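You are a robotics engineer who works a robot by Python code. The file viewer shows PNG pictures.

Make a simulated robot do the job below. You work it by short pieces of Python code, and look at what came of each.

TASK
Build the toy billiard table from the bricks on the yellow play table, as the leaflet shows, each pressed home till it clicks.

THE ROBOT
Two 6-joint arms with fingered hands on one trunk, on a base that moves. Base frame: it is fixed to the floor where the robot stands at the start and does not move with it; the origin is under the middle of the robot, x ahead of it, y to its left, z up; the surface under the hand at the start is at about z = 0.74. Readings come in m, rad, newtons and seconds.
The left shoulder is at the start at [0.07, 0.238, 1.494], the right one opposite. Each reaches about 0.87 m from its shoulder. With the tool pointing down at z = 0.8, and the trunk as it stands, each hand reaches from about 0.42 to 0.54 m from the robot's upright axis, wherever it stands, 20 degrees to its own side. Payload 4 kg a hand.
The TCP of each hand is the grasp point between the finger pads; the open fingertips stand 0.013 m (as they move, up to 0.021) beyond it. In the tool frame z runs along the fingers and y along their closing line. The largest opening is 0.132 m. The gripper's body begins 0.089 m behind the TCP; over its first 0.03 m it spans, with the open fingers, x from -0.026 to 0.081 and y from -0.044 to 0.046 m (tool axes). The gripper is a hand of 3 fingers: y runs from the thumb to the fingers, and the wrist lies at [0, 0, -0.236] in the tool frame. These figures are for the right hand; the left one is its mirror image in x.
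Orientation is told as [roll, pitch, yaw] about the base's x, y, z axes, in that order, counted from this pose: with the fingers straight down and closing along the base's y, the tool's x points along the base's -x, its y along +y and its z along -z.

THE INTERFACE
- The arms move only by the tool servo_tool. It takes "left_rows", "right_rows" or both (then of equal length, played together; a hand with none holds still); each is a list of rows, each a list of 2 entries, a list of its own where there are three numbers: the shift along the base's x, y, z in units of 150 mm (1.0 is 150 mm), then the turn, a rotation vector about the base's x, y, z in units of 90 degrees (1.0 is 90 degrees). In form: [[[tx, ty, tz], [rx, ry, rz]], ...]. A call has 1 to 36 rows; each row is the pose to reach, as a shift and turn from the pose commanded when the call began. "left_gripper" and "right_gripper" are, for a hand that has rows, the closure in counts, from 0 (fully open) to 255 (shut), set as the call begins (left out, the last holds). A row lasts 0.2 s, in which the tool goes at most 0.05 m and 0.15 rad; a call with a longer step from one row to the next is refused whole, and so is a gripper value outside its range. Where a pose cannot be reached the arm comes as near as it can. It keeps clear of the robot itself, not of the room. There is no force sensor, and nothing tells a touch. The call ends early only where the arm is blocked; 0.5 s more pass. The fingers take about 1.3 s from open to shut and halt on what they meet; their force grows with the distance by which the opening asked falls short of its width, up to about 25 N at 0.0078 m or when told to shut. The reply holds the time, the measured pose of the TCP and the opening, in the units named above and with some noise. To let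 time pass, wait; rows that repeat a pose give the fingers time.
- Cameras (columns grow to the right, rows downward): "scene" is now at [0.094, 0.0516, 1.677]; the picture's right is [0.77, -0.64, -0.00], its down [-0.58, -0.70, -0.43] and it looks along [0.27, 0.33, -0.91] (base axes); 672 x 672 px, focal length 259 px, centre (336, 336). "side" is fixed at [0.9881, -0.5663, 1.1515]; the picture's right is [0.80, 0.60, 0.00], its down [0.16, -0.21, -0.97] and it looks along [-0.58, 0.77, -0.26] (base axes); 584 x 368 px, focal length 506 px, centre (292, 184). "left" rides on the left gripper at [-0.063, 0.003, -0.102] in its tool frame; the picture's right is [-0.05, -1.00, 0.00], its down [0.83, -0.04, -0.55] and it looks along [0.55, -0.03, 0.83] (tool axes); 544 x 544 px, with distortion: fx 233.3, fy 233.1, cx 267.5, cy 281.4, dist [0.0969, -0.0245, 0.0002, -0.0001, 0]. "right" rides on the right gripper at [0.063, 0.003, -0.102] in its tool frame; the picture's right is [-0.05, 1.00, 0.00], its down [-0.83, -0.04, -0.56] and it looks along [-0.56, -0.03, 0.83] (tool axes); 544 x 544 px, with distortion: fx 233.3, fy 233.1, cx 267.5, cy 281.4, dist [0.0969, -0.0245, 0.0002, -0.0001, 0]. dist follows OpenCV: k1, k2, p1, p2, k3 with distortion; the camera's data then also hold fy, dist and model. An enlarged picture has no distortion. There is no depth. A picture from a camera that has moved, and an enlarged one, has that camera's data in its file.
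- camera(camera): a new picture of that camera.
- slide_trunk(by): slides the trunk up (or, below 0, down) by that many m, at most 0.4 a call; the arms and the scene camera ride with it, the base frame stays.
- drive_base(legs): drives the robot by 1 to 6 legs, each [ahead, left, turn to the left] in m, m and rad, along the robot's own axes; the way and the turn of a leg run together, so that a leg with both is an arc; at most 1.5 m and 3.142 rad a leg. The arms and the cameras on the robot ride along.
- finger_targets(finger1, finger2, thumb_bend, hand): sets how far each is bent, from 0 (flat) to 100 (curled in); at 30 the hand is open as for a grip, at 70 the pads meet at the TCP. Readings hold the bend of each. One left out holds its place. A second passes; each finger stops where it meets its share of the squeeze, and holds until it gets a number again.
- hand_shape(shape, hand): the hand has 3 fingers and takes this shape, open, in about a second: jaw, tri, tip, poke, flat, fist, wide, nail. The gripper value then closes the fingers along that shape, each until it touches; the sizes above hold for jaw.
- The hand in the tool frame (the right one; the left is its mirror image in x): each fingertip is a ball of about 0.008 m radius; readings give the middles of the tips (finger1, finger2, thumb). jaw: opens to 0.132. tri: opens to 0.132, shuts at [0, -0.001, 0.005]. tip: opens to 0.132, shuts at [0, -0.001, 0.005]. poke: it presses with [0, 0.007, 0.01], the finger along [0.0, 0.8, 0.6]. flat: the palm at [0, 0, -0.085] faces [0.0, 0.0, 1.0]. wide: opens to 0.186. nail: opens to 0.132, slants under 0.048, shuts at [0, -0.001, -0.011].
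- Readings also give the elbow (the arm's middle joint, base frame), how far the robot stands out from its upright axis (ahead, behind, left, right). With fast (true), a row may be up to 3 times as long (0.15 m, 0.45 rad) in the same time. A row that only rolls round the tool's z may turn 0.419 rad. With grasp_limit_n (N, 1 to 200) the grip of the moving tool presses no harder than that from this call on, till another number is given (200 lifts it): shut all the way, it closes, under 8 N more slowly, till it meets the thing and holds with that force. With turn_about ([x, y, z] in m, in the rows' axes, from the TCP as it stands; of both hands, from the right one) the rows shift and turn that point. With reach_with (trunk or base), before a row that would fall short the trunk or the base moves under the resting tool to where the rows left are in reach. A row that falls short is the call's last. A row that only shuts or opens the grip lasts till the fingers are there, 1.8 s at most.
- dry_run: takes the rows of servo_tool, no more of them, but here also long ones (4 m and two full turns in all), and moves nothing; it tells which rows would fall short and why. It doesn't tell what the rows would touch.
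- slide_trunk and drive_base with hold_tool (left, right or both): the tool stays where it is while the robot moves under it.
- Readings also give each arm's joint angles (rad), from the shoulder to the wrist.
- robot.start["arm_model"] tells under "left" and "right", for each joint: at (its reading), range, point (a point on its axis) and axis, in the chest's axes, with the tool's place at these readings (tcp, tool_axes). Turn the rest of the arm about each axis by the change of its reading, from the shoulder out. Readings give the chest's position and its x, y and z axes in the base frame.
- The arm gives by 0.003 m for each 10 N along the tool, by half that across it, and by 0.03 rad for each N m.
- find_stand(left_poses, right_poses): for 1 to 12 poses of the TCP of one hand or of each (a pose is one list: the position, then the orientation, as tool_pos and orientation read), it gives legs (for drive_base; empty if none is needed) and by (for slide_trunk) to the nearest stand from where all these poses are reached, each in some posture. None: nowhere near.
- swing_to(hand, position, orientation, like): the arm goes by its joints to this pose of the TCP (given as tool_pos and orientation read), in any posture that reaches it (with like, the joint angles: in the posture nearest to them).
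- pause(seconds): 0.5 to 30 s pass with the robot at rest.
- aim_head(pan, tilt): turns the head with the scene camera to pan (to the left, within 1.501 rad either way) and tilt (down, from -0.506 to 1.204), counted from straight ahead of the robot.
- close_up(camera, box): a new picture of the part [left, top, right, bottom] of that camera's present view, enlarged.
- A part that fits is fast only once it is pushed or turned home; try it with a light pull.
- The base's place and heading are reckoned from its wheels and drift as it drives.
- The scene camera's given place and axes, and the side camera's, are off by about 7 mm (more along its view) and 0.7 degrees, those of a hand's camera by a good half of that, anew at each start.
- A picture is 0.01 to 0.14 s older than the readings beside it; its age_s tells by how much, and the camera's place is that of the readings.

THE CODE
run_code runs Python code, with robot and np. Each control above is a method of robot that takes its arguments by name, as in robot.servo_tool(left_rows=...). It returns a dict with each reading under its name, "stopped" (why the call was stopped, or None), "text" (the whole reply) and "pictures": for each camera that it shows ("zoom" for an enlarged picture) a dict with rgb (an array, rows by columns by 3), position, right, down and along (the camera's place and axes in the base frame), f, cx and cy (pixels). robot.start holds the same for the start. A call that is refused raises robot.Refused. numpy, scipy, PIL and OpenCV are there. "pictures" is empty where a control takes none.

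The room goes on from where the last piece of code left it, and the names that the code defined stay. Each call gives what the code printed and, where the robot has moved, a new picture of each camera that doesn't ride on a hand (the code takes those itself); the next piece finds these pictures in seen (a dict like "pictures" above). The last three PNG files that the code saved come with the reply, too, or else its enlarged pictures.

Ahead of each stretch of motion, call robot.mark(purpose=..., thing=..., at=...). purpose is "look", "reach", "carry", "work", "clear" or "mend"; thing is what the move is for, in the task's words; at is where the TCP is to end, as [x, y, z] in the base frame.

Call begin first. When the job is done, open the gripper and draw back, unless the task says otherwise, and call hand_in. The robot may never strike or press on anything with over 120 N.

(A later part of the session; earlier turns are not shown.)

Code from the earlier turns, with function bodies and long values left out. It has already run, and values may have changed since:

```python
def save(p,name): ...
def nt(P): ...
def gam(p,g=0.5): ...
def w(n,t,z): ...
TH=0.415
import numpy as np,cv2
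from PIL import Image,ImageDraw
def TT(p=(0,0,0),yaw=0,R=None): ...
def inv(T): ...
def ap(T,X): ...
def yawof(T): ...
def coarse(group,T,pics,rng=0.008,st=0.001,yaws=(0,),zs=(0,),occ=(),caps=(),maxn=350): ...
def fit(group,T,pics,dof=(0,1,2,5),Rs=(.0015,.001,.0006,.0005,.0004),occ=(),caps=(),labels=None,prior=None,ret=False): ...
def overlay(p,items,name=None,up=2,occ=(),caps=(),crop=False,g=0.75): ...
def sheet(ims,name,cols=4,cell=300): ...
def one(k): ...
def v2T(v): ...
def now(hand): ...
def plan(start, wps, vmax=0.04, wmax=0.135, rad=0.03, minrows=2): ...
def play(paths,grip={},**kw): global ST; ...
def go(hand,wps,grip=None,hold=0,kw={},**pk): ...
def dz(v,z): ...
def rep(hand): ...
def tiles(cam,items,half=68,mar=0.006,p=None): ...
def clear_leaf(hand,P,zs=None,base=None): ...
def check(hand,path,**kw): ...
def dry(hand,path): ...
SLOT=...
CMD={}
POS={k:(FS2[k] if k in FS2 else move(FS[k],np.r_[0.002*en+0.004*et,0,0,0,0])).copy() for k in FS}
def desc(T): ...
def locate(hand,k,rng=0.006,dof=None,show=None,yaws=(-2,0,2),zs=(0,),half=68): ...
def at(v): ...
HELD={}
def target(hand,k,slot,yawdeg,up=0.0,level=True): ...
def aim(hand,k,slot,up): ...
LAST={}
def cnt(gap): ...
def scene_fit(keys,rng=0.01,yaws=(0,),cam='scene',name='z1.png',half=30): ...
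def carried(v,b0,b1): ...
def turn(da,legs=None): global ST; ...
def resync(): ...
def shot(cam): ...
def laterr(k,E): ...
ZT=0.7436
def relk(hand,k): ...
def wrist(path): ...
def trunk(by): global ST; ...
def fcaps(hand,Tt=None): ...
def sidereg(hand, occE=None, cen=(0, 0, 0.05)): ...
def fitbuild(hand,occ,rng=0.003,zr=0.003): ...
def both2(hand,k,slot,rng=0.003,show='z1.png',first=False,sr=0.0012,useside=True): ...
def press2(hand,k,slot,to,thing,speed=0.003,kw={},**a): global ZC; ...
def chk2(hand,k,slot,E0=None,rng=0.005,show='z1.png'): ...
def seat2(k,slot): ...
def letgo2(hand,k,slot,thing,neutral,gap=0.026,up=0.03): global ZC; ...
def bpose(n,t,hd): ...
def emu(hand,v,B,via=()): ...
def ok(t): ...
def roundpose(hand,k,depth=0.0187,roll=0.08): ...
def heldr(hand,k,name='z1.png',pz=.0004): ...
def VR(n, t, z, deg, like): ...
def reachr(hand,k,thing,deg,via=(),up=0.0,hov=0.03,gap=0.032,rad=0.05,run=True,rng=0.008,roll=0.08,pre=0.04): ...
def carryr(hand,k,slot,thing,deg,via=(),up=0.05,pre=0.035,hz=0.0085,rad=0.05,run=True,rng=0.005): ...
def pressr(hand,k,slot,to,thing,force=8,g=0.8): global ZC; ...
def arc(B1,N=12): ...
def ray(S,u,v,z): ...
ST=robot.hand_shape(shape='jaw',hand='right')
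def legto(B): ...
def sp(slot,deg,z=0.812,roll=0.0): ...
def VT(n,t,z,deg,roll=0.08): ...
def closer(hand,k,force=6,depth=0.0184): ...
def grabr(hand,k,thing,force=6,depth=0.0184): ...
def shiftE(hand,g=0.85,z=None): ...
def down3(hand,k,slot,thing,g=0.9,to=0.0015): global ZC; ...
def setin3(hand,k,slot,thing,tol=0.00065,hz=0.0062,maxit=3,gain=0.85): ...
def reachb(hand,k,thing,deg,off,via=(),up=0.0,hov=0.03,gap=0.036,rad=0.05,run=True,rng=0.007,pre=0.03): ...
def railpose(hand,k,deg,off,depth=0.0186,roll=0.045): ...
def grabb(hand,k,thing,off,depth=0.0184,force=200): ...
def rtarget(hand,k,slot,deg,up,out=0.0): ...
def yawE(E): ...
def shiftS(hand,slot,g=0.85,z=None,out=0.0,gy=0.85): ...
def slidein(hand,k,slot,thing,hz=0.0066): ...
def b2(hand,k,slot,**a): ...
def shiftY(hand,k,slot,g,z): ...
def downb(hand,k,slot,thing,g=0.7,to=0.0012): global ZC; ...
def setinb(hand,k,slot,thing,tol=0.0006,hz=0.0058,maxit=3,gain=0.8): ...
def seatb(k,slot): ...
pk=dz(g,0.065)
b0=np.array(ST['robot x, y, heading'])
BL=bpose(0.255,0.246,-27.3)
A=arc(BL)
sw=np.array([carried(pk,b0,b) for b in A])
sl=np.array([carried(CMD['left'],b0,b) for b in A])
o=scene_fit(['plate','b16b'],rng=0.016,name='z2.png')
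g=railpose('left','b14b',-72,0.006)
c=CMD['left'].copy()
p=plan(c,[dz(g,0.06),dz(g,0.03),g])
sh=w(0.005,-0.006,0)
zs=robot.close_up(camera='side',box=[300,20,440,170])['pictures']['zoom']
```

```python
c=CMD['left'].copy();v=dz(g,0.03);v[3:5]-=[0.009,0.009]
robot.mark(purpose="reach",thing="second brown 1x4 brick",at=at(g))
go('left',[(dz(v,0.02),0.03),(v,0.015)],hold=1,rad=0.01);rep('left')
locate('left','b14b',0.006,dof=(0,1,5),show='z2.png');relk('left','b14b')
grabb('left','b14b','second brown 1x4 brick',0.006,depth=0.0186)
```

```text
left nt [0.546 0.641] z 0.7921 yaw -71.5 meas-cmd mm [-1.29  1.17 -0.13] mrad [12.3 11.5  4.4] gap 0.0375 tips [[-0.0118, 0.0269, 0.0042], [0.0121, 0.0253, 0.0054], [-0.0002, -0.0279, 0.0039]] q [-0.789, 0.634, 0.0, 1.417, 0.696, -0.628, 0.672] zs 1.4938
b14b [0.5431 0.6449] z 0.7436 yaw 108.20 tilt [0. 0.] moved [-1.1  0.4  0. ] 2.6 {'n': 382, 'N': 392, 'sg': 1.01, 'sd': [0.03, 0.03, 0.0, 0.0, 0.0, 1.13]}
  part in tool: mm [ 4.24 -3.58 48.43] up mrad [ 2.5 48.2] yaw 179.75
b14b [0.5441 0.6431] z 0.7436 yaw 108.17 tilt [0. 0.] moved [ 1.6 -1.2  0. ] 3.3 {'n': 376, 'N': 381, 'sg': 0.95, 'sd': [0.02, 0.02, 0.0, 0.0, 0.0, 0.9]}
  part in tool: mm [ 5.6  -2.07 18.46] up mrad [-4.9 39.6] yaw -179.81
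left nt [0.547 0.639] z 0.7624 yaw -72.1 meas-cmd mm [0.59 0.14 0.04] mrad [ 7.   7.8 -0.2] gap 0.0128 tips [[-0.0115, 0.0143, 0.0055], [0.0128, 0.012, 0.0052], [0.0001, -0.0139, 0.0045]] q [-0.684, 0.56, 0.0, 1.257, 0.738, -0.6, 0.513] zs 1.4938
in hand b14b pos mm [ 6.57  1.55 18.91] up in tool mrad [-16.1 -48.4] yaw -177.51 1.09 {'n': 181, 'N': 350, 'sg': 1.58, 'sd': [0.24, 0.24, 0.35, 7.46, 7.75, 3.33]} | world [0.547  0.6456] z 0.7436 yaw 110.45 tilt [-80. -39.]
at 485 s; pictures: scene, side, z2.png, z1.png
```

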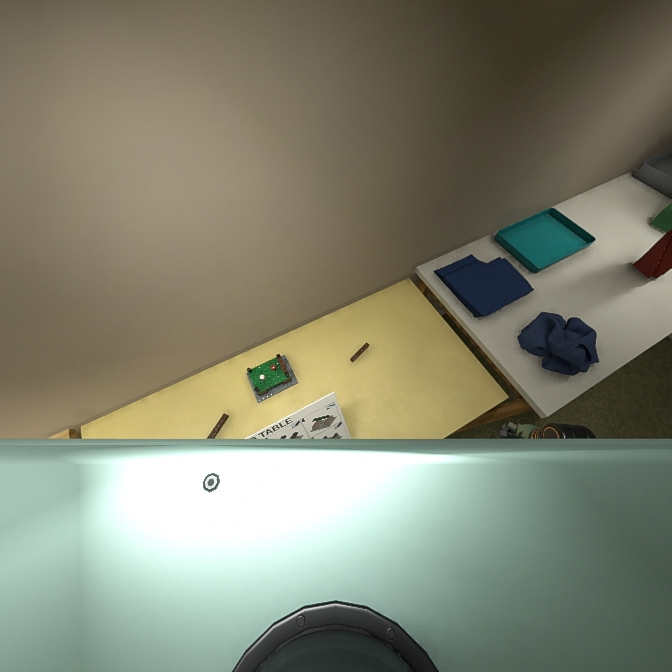

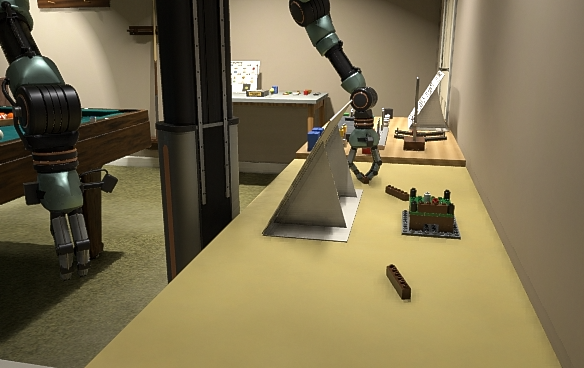

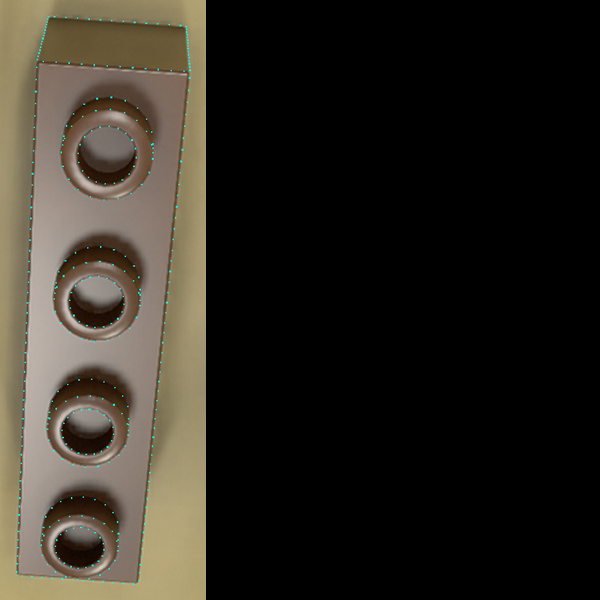

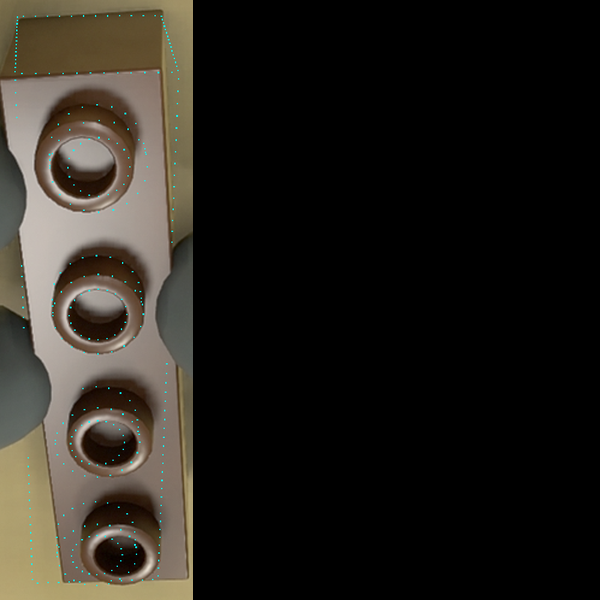

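```python
def heldb(hand,k,H0=None,yaws=range(-12,13,2),rng=0.003,show='z1.png'):
    Tt=now(hand);H0=HELD[hand] if H0 is None else H0;T=Tt@H0;g=one(k);caps=fcaps(hand,Tt);ps=tiles(hand,[(g,T)],half=60,mar=.008)
    T,s=coarse(g,T,ps,rng=rng,st=.0006,yaws=np.radians(list(yaws)),zs=(-.001,0,.001),caps=caps)
    T,info=fit(g,T,ps,dof=range(6),caps=caps);H=inv(Tt)@T;HELD[hand]=H
    print('in hand',k,(H[:3,3]*1e3).round(2),'up',(H[:2,2]*1e3).round(1),'yaw %.2f'%np.degrees(np.arctan2(H[1,0],-H[0,0])),round(s,2),info,'| world',desc(T))
    if show:sheet([overlay(p,[(g,T)],caps=caps,up=1.5) for p in ps],show,min(2,len(ps)),700)
    return s
H0=inv(now('left'))@POS['b14b'];H0[1,3]=-0.001;H0[2,3]=0.0178
heldb('left','b14b',H0)
```

```text
in hand b14b [ 6.04 -1.09 18.42] up [-4.9 37. ] yaw -172.71 2.3 {'n': 395, 'N': 403, 'sg': 0.91, 'sd': [0.11, 0.11, 0.17, 2.94, 2.9, 0.96]} | world [0.5446 0.6443] z 0.7440 yaw 115.24 tilt [-2.3 -2. ]
at 485 s; pictures: z1.png
```

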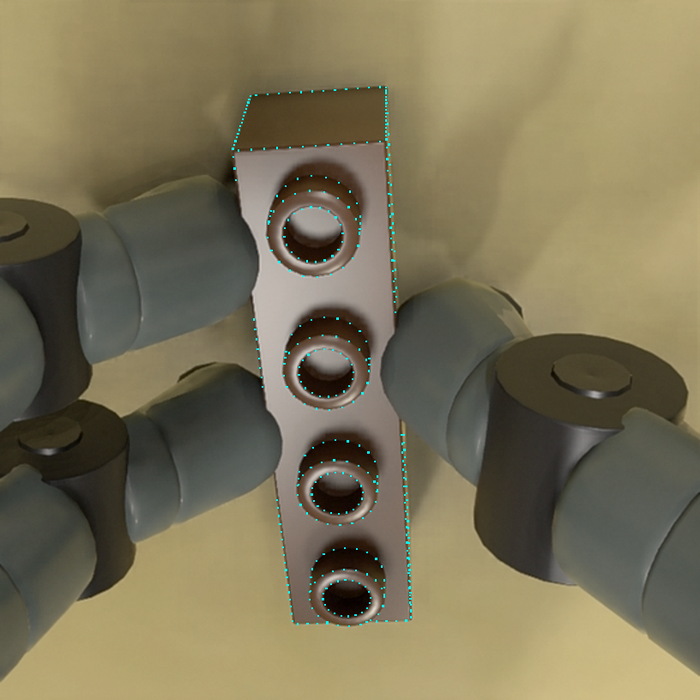

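```python
POS['plate']=TT([*POS['plate'][:2,3],ZT],yawof(POS['plate']))
c=CMD['left'].copy();v=rtarget('left','b14b','railL',0,0.008,0.024);v[3:5]-=[0.009,0.009];print(nt(v[:3]),v,np.degrees(v[5]-TH))
p=plan(c,[(dz(c,0.012),0.008),(VR(0.555,0.645,0.815,-72,c),0.022),VR(0.70,0.61,0.825,-45,v),(np.r_[v[:2]+w(0,0.05,0)[:2],v[2]+0.002,v[3:]],0.04),(v,0.013)],rad=0.04);check('left',wrist(p)+sh);dry('left',p)
print(np.round([np.r_[nt(x[:3]),x[2:5],np.degrees(x[5]-TH)] for x in p],3))
```

```text
[0.744 0.36 ] [ 0.53629896  0.6290422   0.82127686  0.02803805 -0.01385369  0.32333951] -5.251759204919987
check left rows 18 ik err 0.000 arm clr 0.053 hand clr 0.024 qmin [-0.81  0.17  1.26] qmax [0.01 0.73 1.46]
every row is in reach
left fingertips at the last pose, as now bent (base frame): [[0.543, 0.646, 0.817], [0.522, 0.636, 0.816], [0.541, 0.615, 0.817]]
[[  0.546   0.639   0.765   0.033  -0.011 -72.055]
 [  0.546   0.639   0.772   0.033  -0.011 -72.055]
 [  0.549   0.641   0.789   0.033  -0.011 -72.035]
 [  0.558   0.643   0.81    0.033  -0.012 -71.306]
 [  0.59    0.636   0.817   0.032  -0.012 -65.414]
 [  0.627   0.628   0.82    0.03   -0.013 -58.551]
 [  0.664   0.619   0.823   0.029  -0.013 -51.68 ]
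 [  0.694   0.601   0.824   0.028  -0.014 -44.358]
 [  0.709   0.57    0.825   0.028  -0.014 -37.009]
 [  0.717   0.533   0.824   0.028  -0.014 -29.661]
 [  0.725   0.496   0.824   0.028  -0.014 -22.313]
 [  0.733   0.459   0.824   0.028  -0.014 -14.965]
 [  0.741   0.423   0.823   0.028  -0.014  -8.048]
 [  0.744   0.401   0.823   0.028  -0.014  -5.665]
 [  0.744   0.387   0.822   0.028  -0.014  -5.252]
 [  0.744   0.374   0.822   0.028  -0.014  -5.252]
 [  0.744   0.365   0.821   0.028  -0.014  -5.252]
 [  0.744   0.36    0.821   0.028  -0.014  -5.252]]
at 485 s; pictures: scene, side
```

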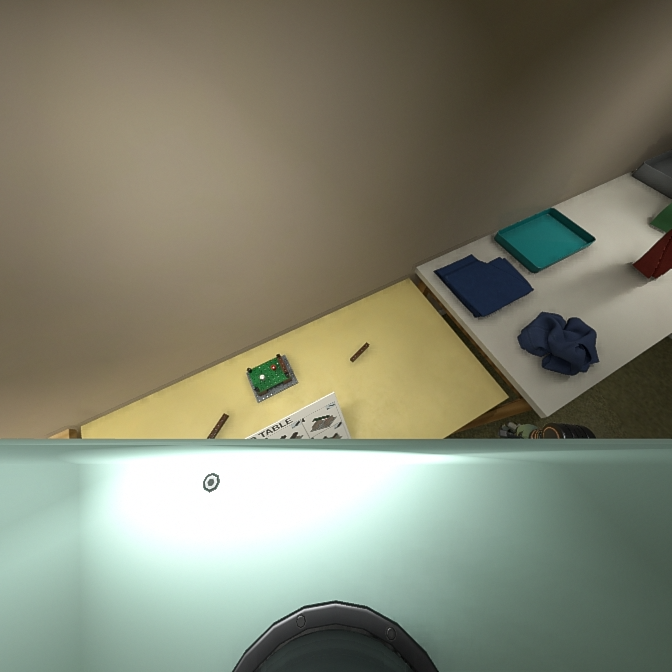

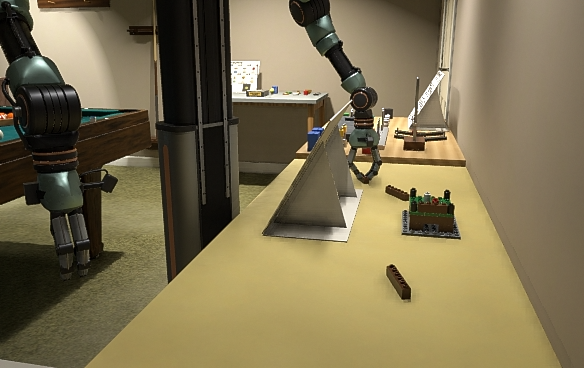

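```python
robot.mark(purpose="carry",thing="second brown 1x4 brick",at=at(target('left','b14b','railL',0,0)))
play({'left':np.vstack([p,p[-1:]])});print(ST['stopped']);rep('left')
heldb('left','b14b',yaws=range(-8,9,2),rng=0.0015,show=None)
E=b2('left','b14b','railL',rng=0.007,sr=0.002)
```

```text
None
left nt [0.743 0.36 ] z 0.8212 yaw -5.3 meas-cmd mm [-1.31 -0.65 -0.09] mrad [ 8.1 14.3 -1.1] gap 0.0131 tips [[-0.0121, 0.0152, 0.0037], [0.0128, 0.012, 0.0052], [-0.0002, -0.013, 0.0026]] q [-0.009, 0.166, 0.0, 1.279, 0.138, -1.286, 1.897] zs 1.4948
in hand b14b [ 5.79 -1.   17.84] up [ 8.6 69.9] yaw -173.90 2.27 {'n': 373, 'N': 399, 'sg': 0.46, 'sd': [0.07, 0.04, 0.09, 1.55, 1.63, 0.54]} | world [0.737  0.3598] z 0.8033 yaw -179.22 tilt [-5.  34.4]
plate [0.742  0.2804] z 0.7437 yaw 92.10 tilt [0.2 2.1] moved [0.54 0.85 0.13] 4094 4294 0.61
  side reg [0.7372 0.2615] z 0.7434 yaw 90.77 tilt [ 1.3 -2.4] 3662 4053 0.65
  ==> two views: xyz mm [  1.93 -23.34   8.56] tilt [  8.1 -32.9] held [ 5.6  -1.   17.84] [13. 70.] score 2.89 1122 1272 1.01 meas-cmd [-1.3 -0.7 -0.1]
     yaw -1.32 laterr 23.97
at 490 s; pictures: scene, side, z1.png
```

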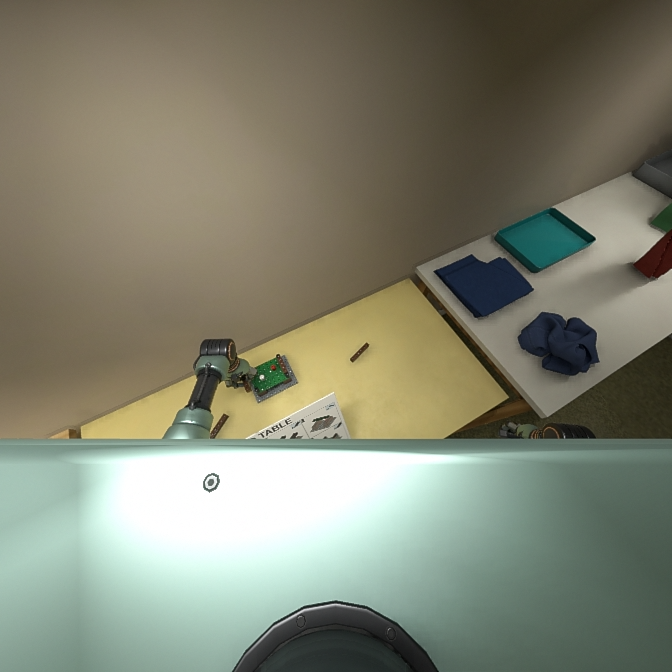

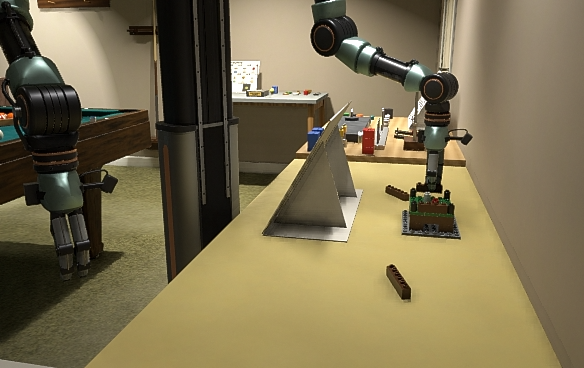

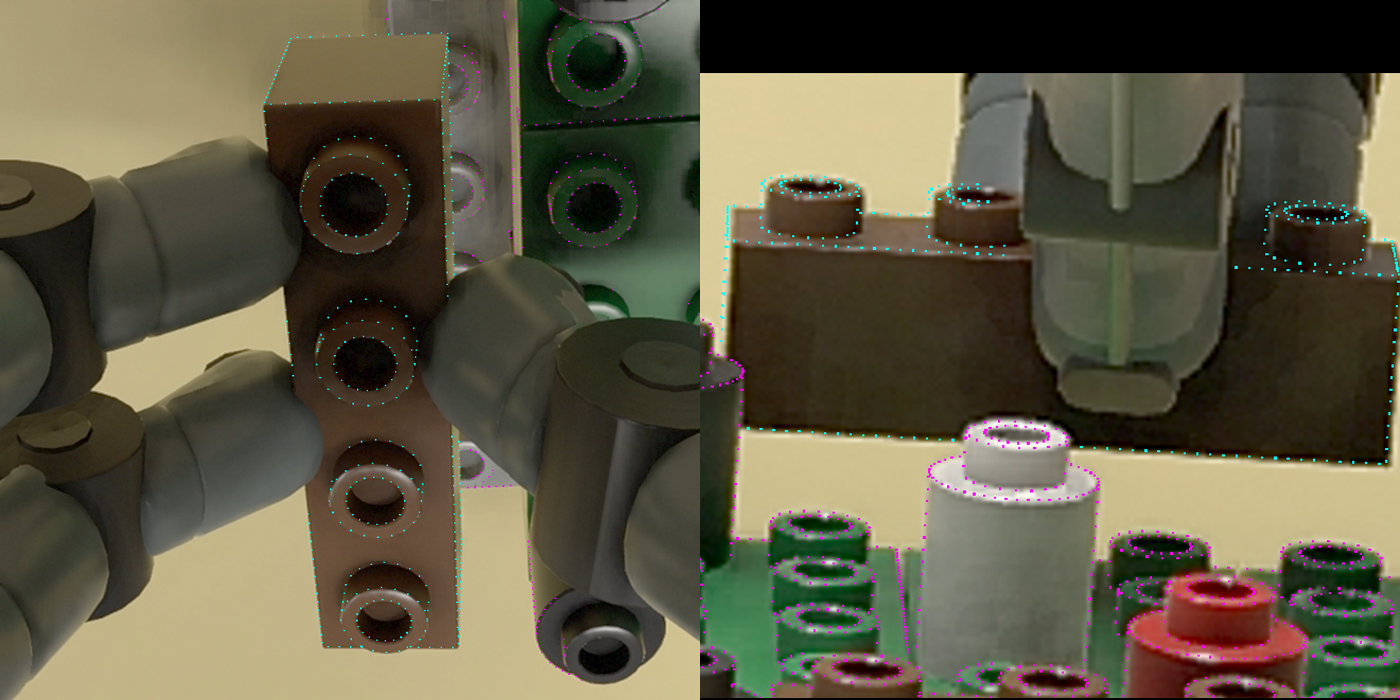

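```python
def near(hand,k,slot,out=0.0155,hz=0.007):
    E=LAST['E'];v=aim(hand,k,slot,hz);S=LAST['Tb']@SLOT[slot];v[:3]+=S[:3,1]*np.sign(E[1,3])*out
    go(hand,[(v,0.004)],hold=1);return b2(hand,k,slot,rng=0.003)
E=near('left','b14b','railL')
```

```text
plate [0.7433 0.2817] z 0.7445 yaw 92.15 tilt [-2.2  0.8] moved [0.64 1.71 0.74] 3916 4131 0.63
  side reg [0.7372 0.262 ] z 0.7433 yaw 90.78 tilt [ 1.2 -2.9] 3650 4065 0.64
  ==> two views: xyz mm [ -0.37 -15.84   6.52] tilt [-0.5  0. ] held [ 5.8  -0.98 17.9 ] [ 9. 69.] score 3.25 1160 1263 0.5 meas-cmd [-0.5  1.4  0.3]
     yaw 0.07 laterr 15.87
at 491 s; pictures: scene, side, z1.png
```

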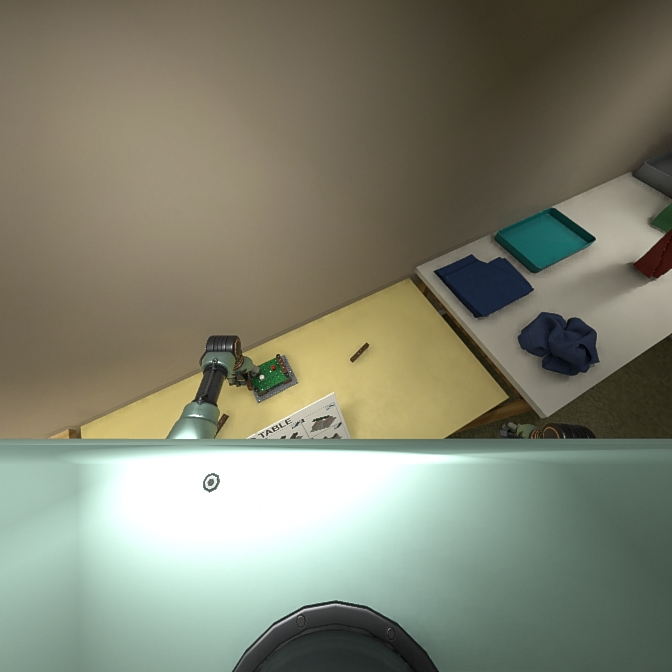

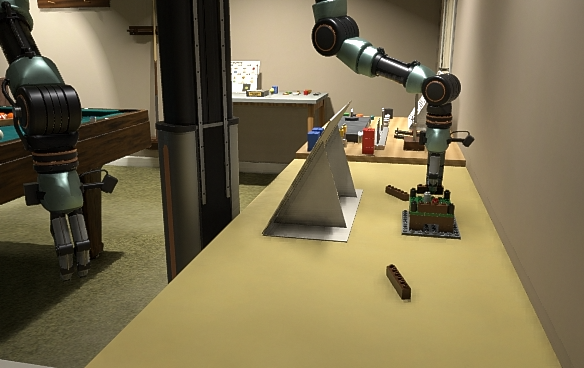

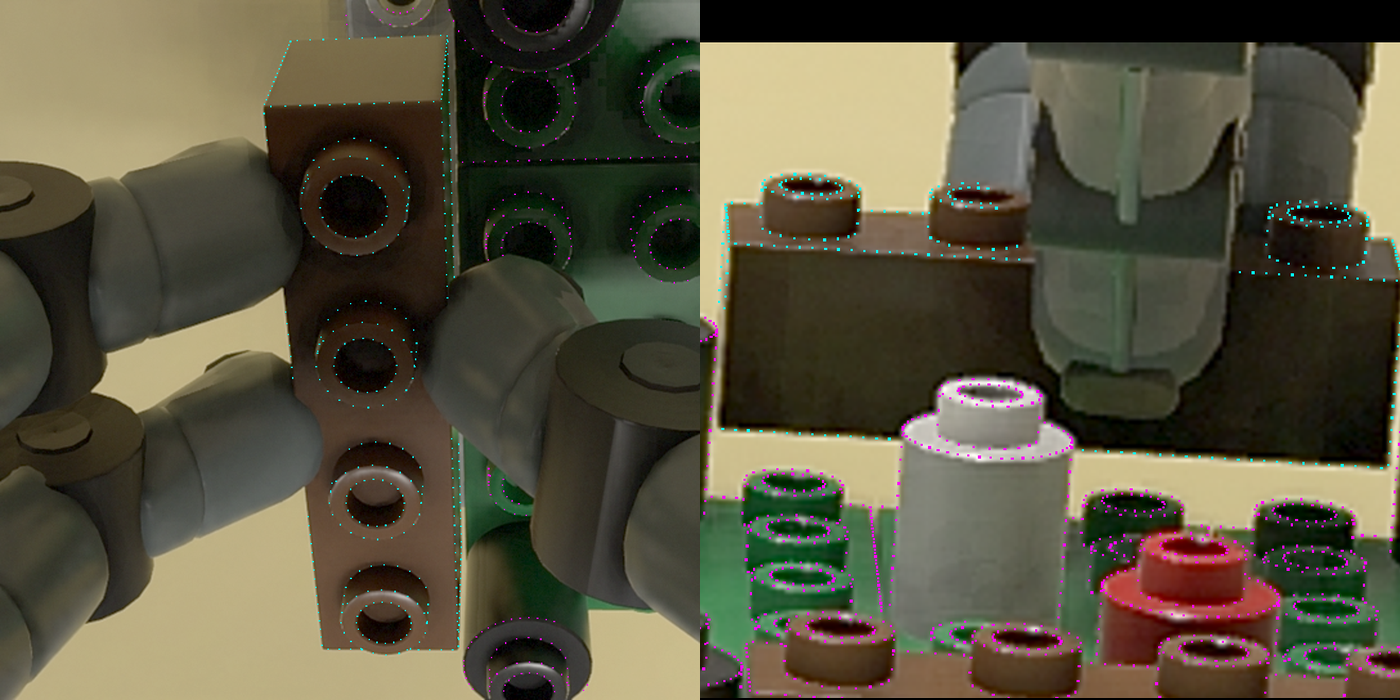

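```python
v=shiftS('left','railL',1.0,0.0062)
go('left',[(v,0.004)],hold=1);E=b2('left','b14b','railL',rng=0.003)
if laterr('b14b',E)<0.003:print(setinb('left','b14b','railL','second brown 1x4 brick'))
```

```text
plate [0.7436 0.2808] z 0.7433 yaw 91.96 tilt [-1.5  1.1] moved [ 0.61 -0.78 -1.13] 3971 4267 0.64
  side reg [0.7374 0.2621] z 0.7433 yaw 90.73 tilt [ 1.2 -3.2] 3527 3927 0.62
  ==> two views: xyz mm [-0.3   0.21  6.37] tilt [-4.3  8.7] held [ 5.9  -1.06 17.86] [ 4. 61.] score 2.26 1130 1285 0.57 meas-cmd [ 0.7  0.7 -0.7]
     yaw 0.40 laterr 0.53
plate [0.7425 0.28  ] z 0.7435 yaw 92.10 tilt [-1.9  0.4] moved [-0.68 -1.14  0.21] 3920 4204 0.63
  side reg [0.737  0.2621] z 0.7433 yaw 90.91 tilt [ 1.3 -3.3] 3492 3867 0.63
  ==> two views: xyz mm [0.06 0.05 3.23] tilt [-4.7 16. ] held [ 5.91 -0.94 17.57] [ 1. 54.] score 2.18 1128 1242 0.65 meas-cmd [-0.2 -0.7  1.3]
     yaw -0.09 laterr 0.12
True
at 494 s; pictures: scene, side, z1.png
```

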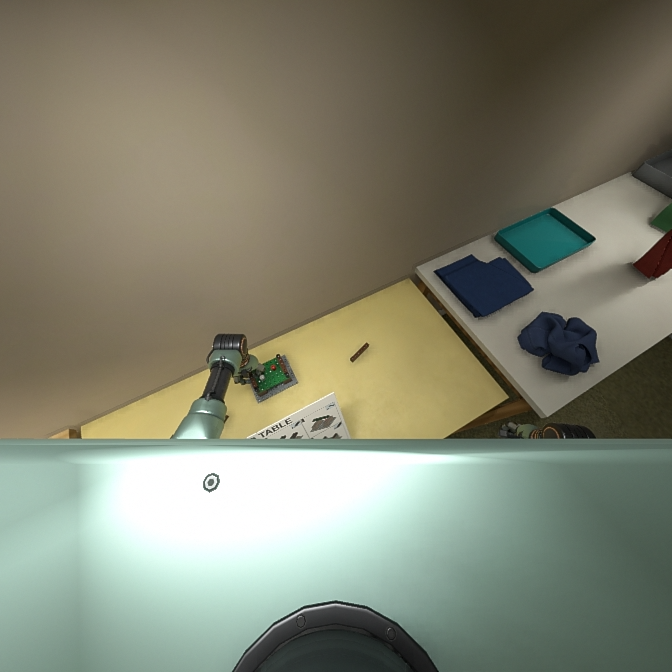

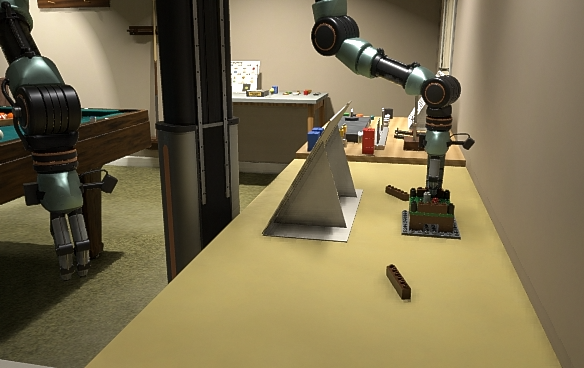

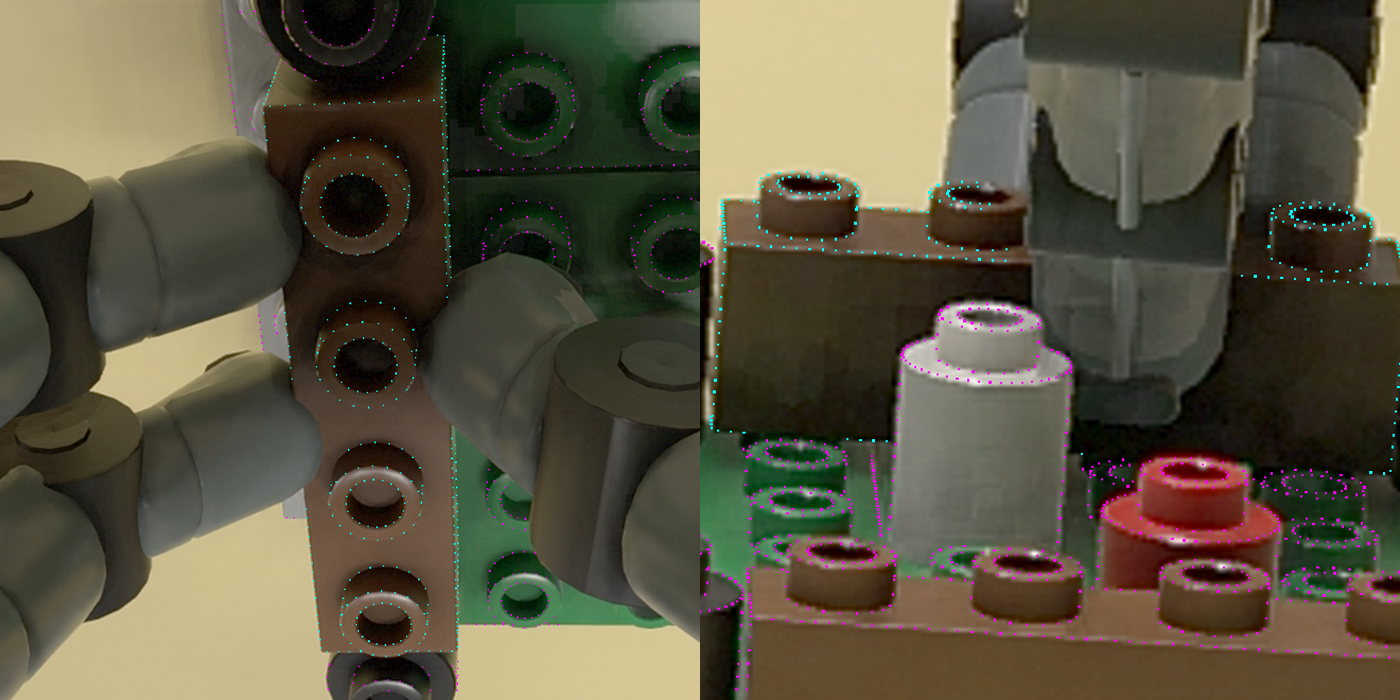

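```python
E=press2('left','b14b','railL',-0.009,'second brown 1x4 brick',sr=0.002);seatb('b14b','railL');rep('left')
```

```text
plate [0.743  0.2811] z 0.7438 yaw 92.17 tilt [-1.   0.8] moved [0.02 1.24 0.26] 3803 4098 0.64
  side reg [0.737  0.2619] z 0.7433 yaw 90.92 tilt [ 1.5 -2.8] 3457 3835 0.66
  ==> two views: xyz mm [-0.04 -0.02  0.06] tilt [ 2.6 12.2] held [ 5.98 -0.69 16.46] [ 4. 58.] score 1.79 1016 1136 0.58 meas-cmd [-0.1  0.5  7.5]
  seat z 0.14 ends 0.14 0.14 349 0.47 |  seat z -0.02 ends -0.01 -0.03 221 0.67 |
left nt [0.747 0.336] z 0.8115 yaw -4.0 meas-cmd mm [-0.11  0.55  7.5 ] mrad [9.7 3.6 3.4] gap 0.014 tips [[-0.0121, 0.0152, 0.0037], [0.0124, 0.0118, 0.0041], [-0.0002, -0.013, 0.0026]] q [0.066, 0.099, 0.0, 1.166, 0.04, -1.264, 1.939] zs 1.4933
at 495 s; pictures: scene, side, z1.png
```

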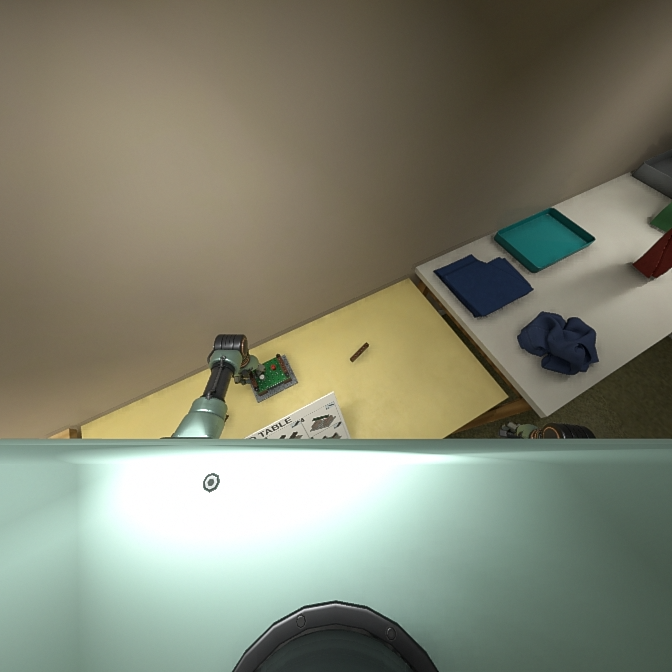

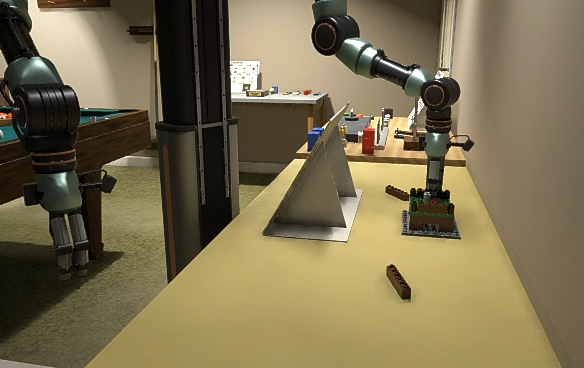

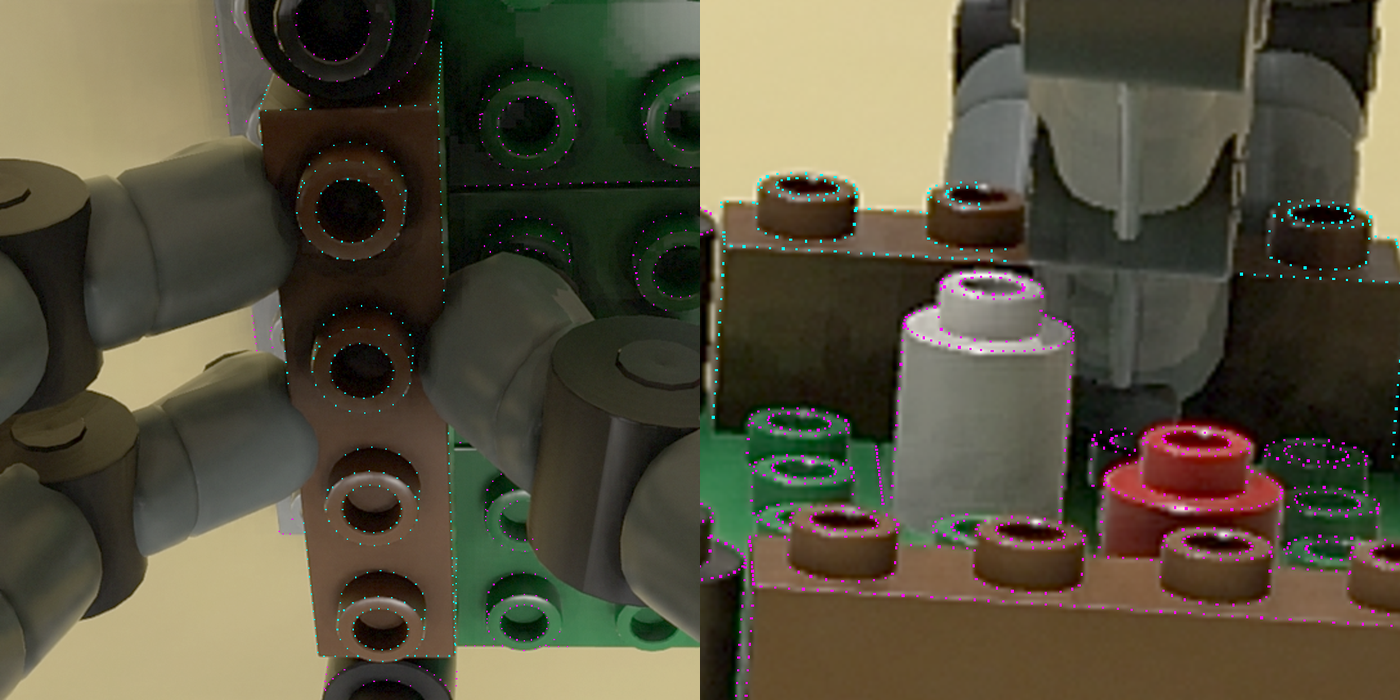

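```python
E=press2('left','b14b','railL',0.0014,'second brown 1x4 brick',speed=0.005,sr=0.002);seatb('b14b','railL');rep('left')
```

```text
plate [0.7427 0.2815] z 0.7459 yaw 91.71 tilt [ -0.4 -13.6] moved [-0.44  0.22  2.14] 3920 4201 0.6
  side reg [0.737  0.2635] z 0.7443 yaw 90.50 tilt [  1.1 -16.3] 3500 3864 0.62
  ==> two views: xyz mm [-0.06  0.04  0.05] tilt [ 2.4 -1.8] held [ 5.69 -0.2  17.29] [10. 55.] score 1.81 1022 1142 0.59 meas-cmd [ 0.2 -0.3  0.8]
  seat z 0.07 ends 0.08 0.07 348 0.54 |  seat z 0.02 ends 0.02 0.02 226 0.74 |
left nt [0.747 0.335] z 0.8152 yaw -4.0 meas-cmd mm [ 0.25 -0.29  0.78] mrad [7.9 9.8 2.6] gap 0.0147 tips [[-0.0121, 0.0152, 0.0037], [0.0121, 0.0127, 0.0055], [0.0003, -0.0125, 0.0033]] q [0.056, 0.099, 0.0, 1.196, 0.042, -1.285, 1.941] zs 1.4942
at 496 s; pictures: scene, side, z1.png
```

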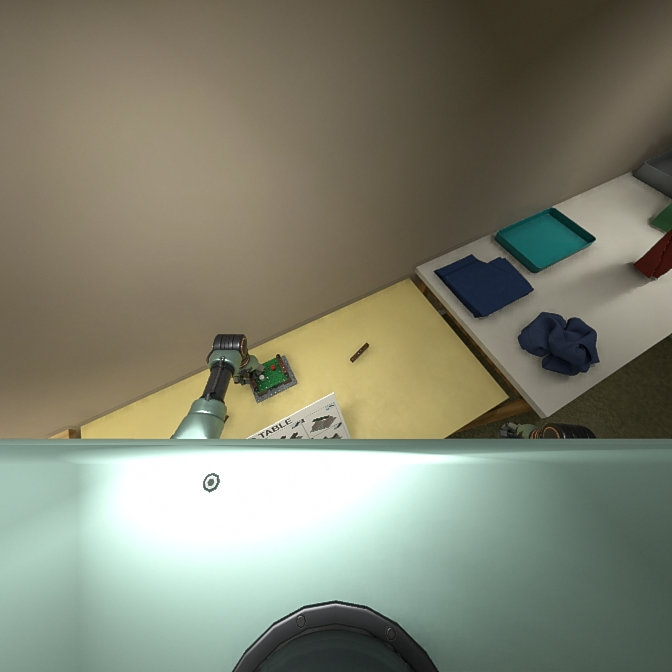

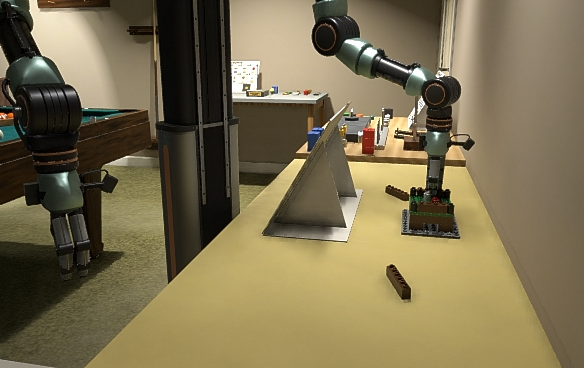

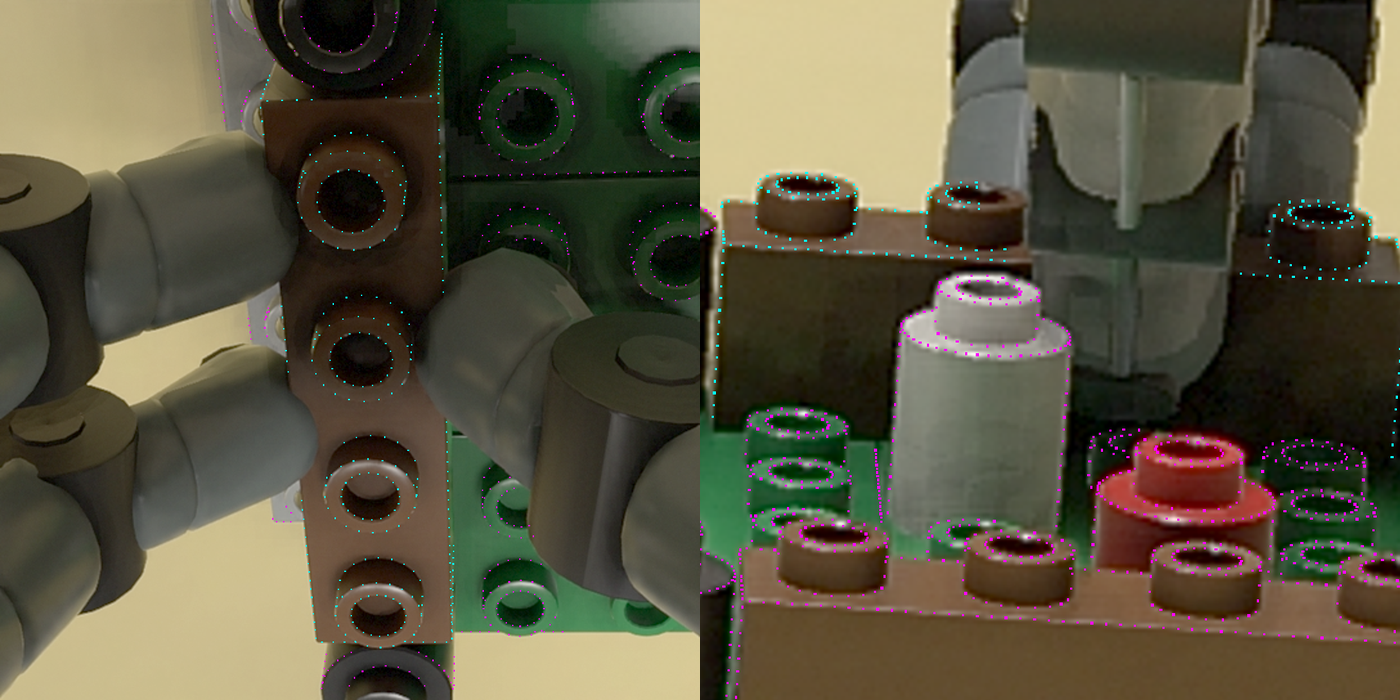

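```python
letgo2('left','b14b','railL','second brown 1x4 brick',neutral=-0.0012,gap=0.0215,up=0.028);rep('left')
Tb=fitbuild('left',[],0.004)
POS['b16b']=TT([*POS['b16b'][:2,3],ZT],yawof(POS['b16b']));locate('left','b16b',0.008,dof=(0,1,5),show='z1.png')
p=reachb('left','b16b','brown 1x6 brick',-53,0.0,via=[VT(0.72,0.43,0.84,-25,0.045)],run=False,pre=0.025)
g=railpose('left','b16b',-53,0.0);check('left',wrist(np.array([g,dz(g,0.03)]))+sh)
```

```text
left nt [0.746 0.335] z 0.8411 yaw -3.9 meas-cmd mm [ 0.01 -0.58  1.34] mrad [ 7.5 10.7  4.7] gap 0.0242 tips [[-0.0123, 0.0192, 0.0044], [0.0124, 0.0191, 0.0049], [0.0001, -0.0217, 0.0045]] q [0.023, 0.11, 0.0, 1.318, 0.052, -1.374, 1.944] zs 1.4943
plate [0.7415 0.2794] z 0.7450 yaw 91.92 tilt [0.8 1.5] moved [-0.28 -2.37 -0.92] 5097 5444 0.62
Traceback (most recent call last):
  File "code250", line 3, in <module>
    POS['b16b']=TT([*POS['b16b'][:2,3],ZT],yawof(POS['b16b']));locate('left','b16b',0.008,dof=(0,1,5),show='z1.png')
                                                               ~~~~~~^^^^^^^^^^^^^^^^^^^^^^^^^^^^^^^^^^^^^^^^^^^^^^^
  File "code24", line 9, in locate
    T,info=fit(g,T,ps,dof=dof or ((0,1) if rd else (0,1,2,5)),caps=caps)
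           ~~~^^^^^^^^^^^^^^^^^^^^^^^^^^^^^^^^^^^^^^^^^^^^^^^^^^^^^^^^^^
ValueError: need at least one array to concatenate
at 500 s; pictures: scene, side, 2904_zoom.png, 2905_zoom.png, 2907_zoom.png
```

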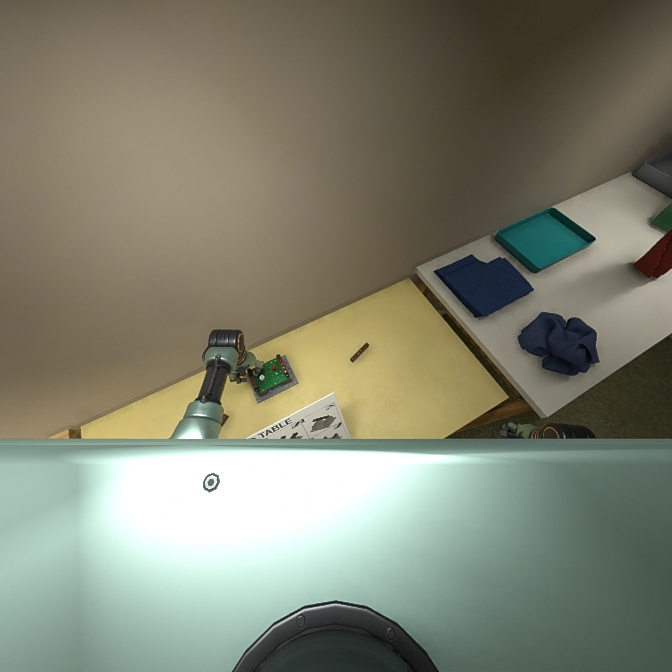

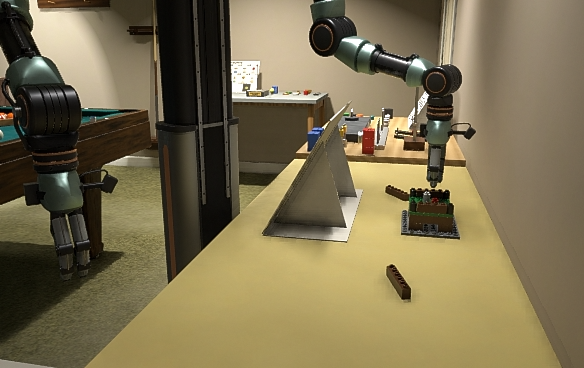

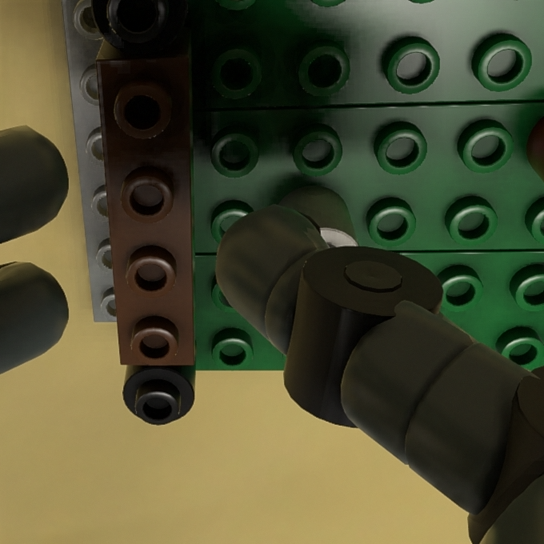

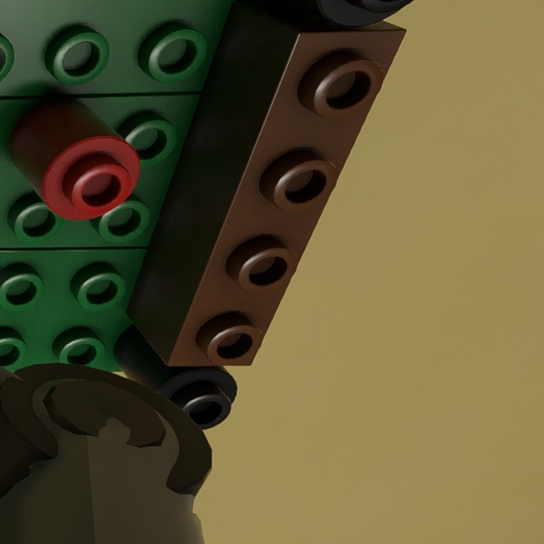

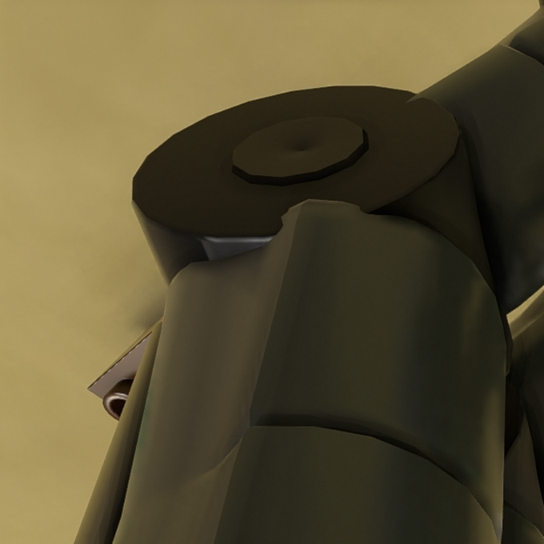

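```python
print(desc(POS['b16b']))
p=reachb('left','b16b','brown 1x6 brick',-53,0.0,via=[VT(0.72,0.43,0.84,-25,0.045)],run=False,pre=0.025)
g=railpose('left','b16b',-53,0.0)
for d in(0,0.03,0.055):check('left',wrist(np.array([dz(g,d)]))+sh)
print(nt(np.array(ST['left_elbow'])),ST['left_elbow'][2],nt(np.array(ST['chest position'])))
```

```text
[0.6548 0.5035] z 0.7436 yaw 127.13 tilt [0. 0.]
check left rows 10 ik err 0.000 arm clr 0.039 hand clr 0.050 qmin [-0.43  0.15  1.34] qmax [-0.01  0.46  1.52]
every row is in reach
left fingertips at the last pose, as now bent (base frame): [[0.416, 0.736, 0.758], [0.395, 0.747, 0.758], [0.386, 0.707, 0.757]]
[[  0.743   0.349   0.84    0.058  -0.001  -7.02 ]
 [  0.736   0.374   0.84    0.054  -0.001 -12.674]
 [  0.726   0.405   0.839   0.049  -0.    -19.742]
 [  0.714   0.431   0.837   0.046  -0.    -26.813]
 [  0.699   0.454   0.833   0.045  -0.    -33.885]
 [  0.683   0.473   0.827   0.045   0.    -40.958]
 [  0.666   0.492   0.821   0.045   0.    -48.031]
 [  0.655   0.505   0.809   0.045   0.    -52.81 ]
 [  0.655   0.505   0.798   0.045   0.    -52.865]
 [  0.655   0.505   0.792   0.045   0.    -52.865]
 [  0.655   0.505   0.762   0.045   0.    -52.865]]
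check left rows 1 ik err 0.000 arm clr 0.023 hand clr 0.056 qmin [-0.31  0.37  1.25] qmax [-0.31  0.37  1.25]
check left rows 1 ik err 0.000 arm clr 0.040 hand clr 0.055 qmin [-0.38  0.42  1.4 ] qmax [-0.38  0.42  1.4 ]
check left rows 1 ik err 0.000 arm clr 0.057 hand clr 0.055 qmin [-0.43  0.46  1.52] qmax [-0.43  0.46  1.52]
[0.474 0.442] 1.176 [0.257 0.243]
at 500 s; pictures: scene, side
```

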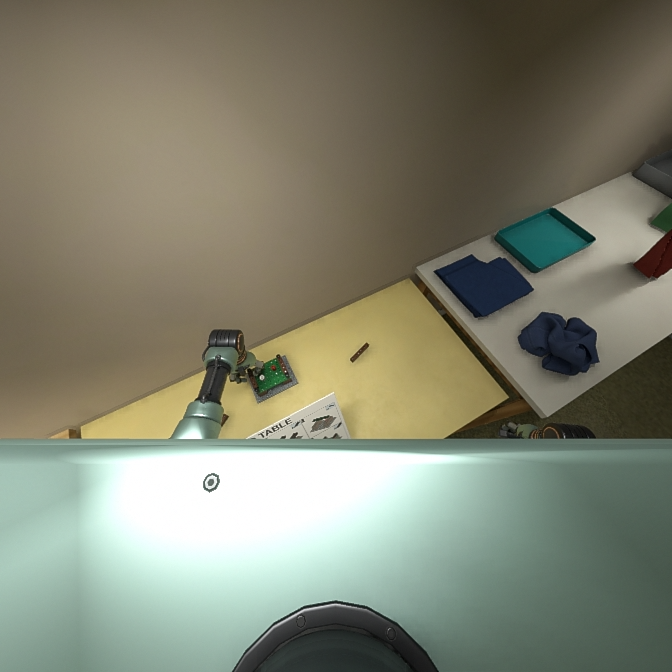

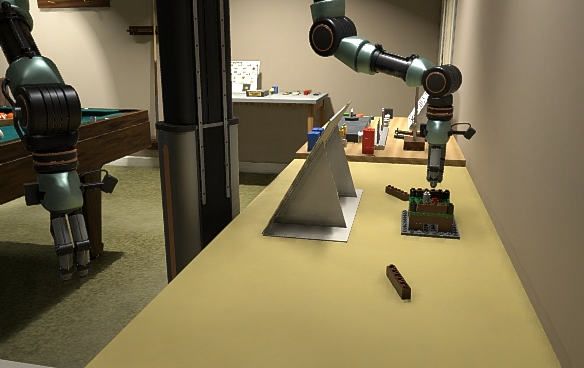

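```python
reachb('left','b16b','brown 1x6 brick',-53,0.0,via=[VT(0.72,0.43,0.84,-25,0.045)],pre=0.025)
zs=robot.close_up(camera='side',box=[290,20,450,170])['pictures']['zoom'];gam(zs,.7).resize((1168,736),Image.BICUBIC).save('z2.png')
```

```text
check left rows 10 ik err 0.000 arm clr 0.039 hand clr 0.050 qmin [-0.43  0.15  1.34] qmax [-0.01  0.46  1.52]
None
left nt [0.653 0.506] z 0.7935 yaw -52.8 meas-cmd mm [-2.08  0.57  1.26] mrad [10.7 11.4  1.4] gap 0.0354 tips [[-0.0116, 0.026, 0.0058], [0.0123, 0.0257, 0.005], [0.0002, -0.0278, 0.0049]] q [-0.401, 0.412, 0.0, 1.426, 0.38, -1.021, 1.075] zs 1.4943
b16b [0.6548 0.5049] z 0.7436 yaw 127.24 tilt [0. 0.] moved [-0.6  1.3  0. ] 2.14 {'n': 525, 'N': 564, 'sg': 1.25, 'sd': [0.02, 0.02, 0.0, 0.0, 0.0, 0.63]}
  part in tool: mm [-2.53 -2.29 49.84] up mrad [11.4 55.6] yaw -179.94
at 502 s; pictures: scene, side, z1.png, z2.png
```

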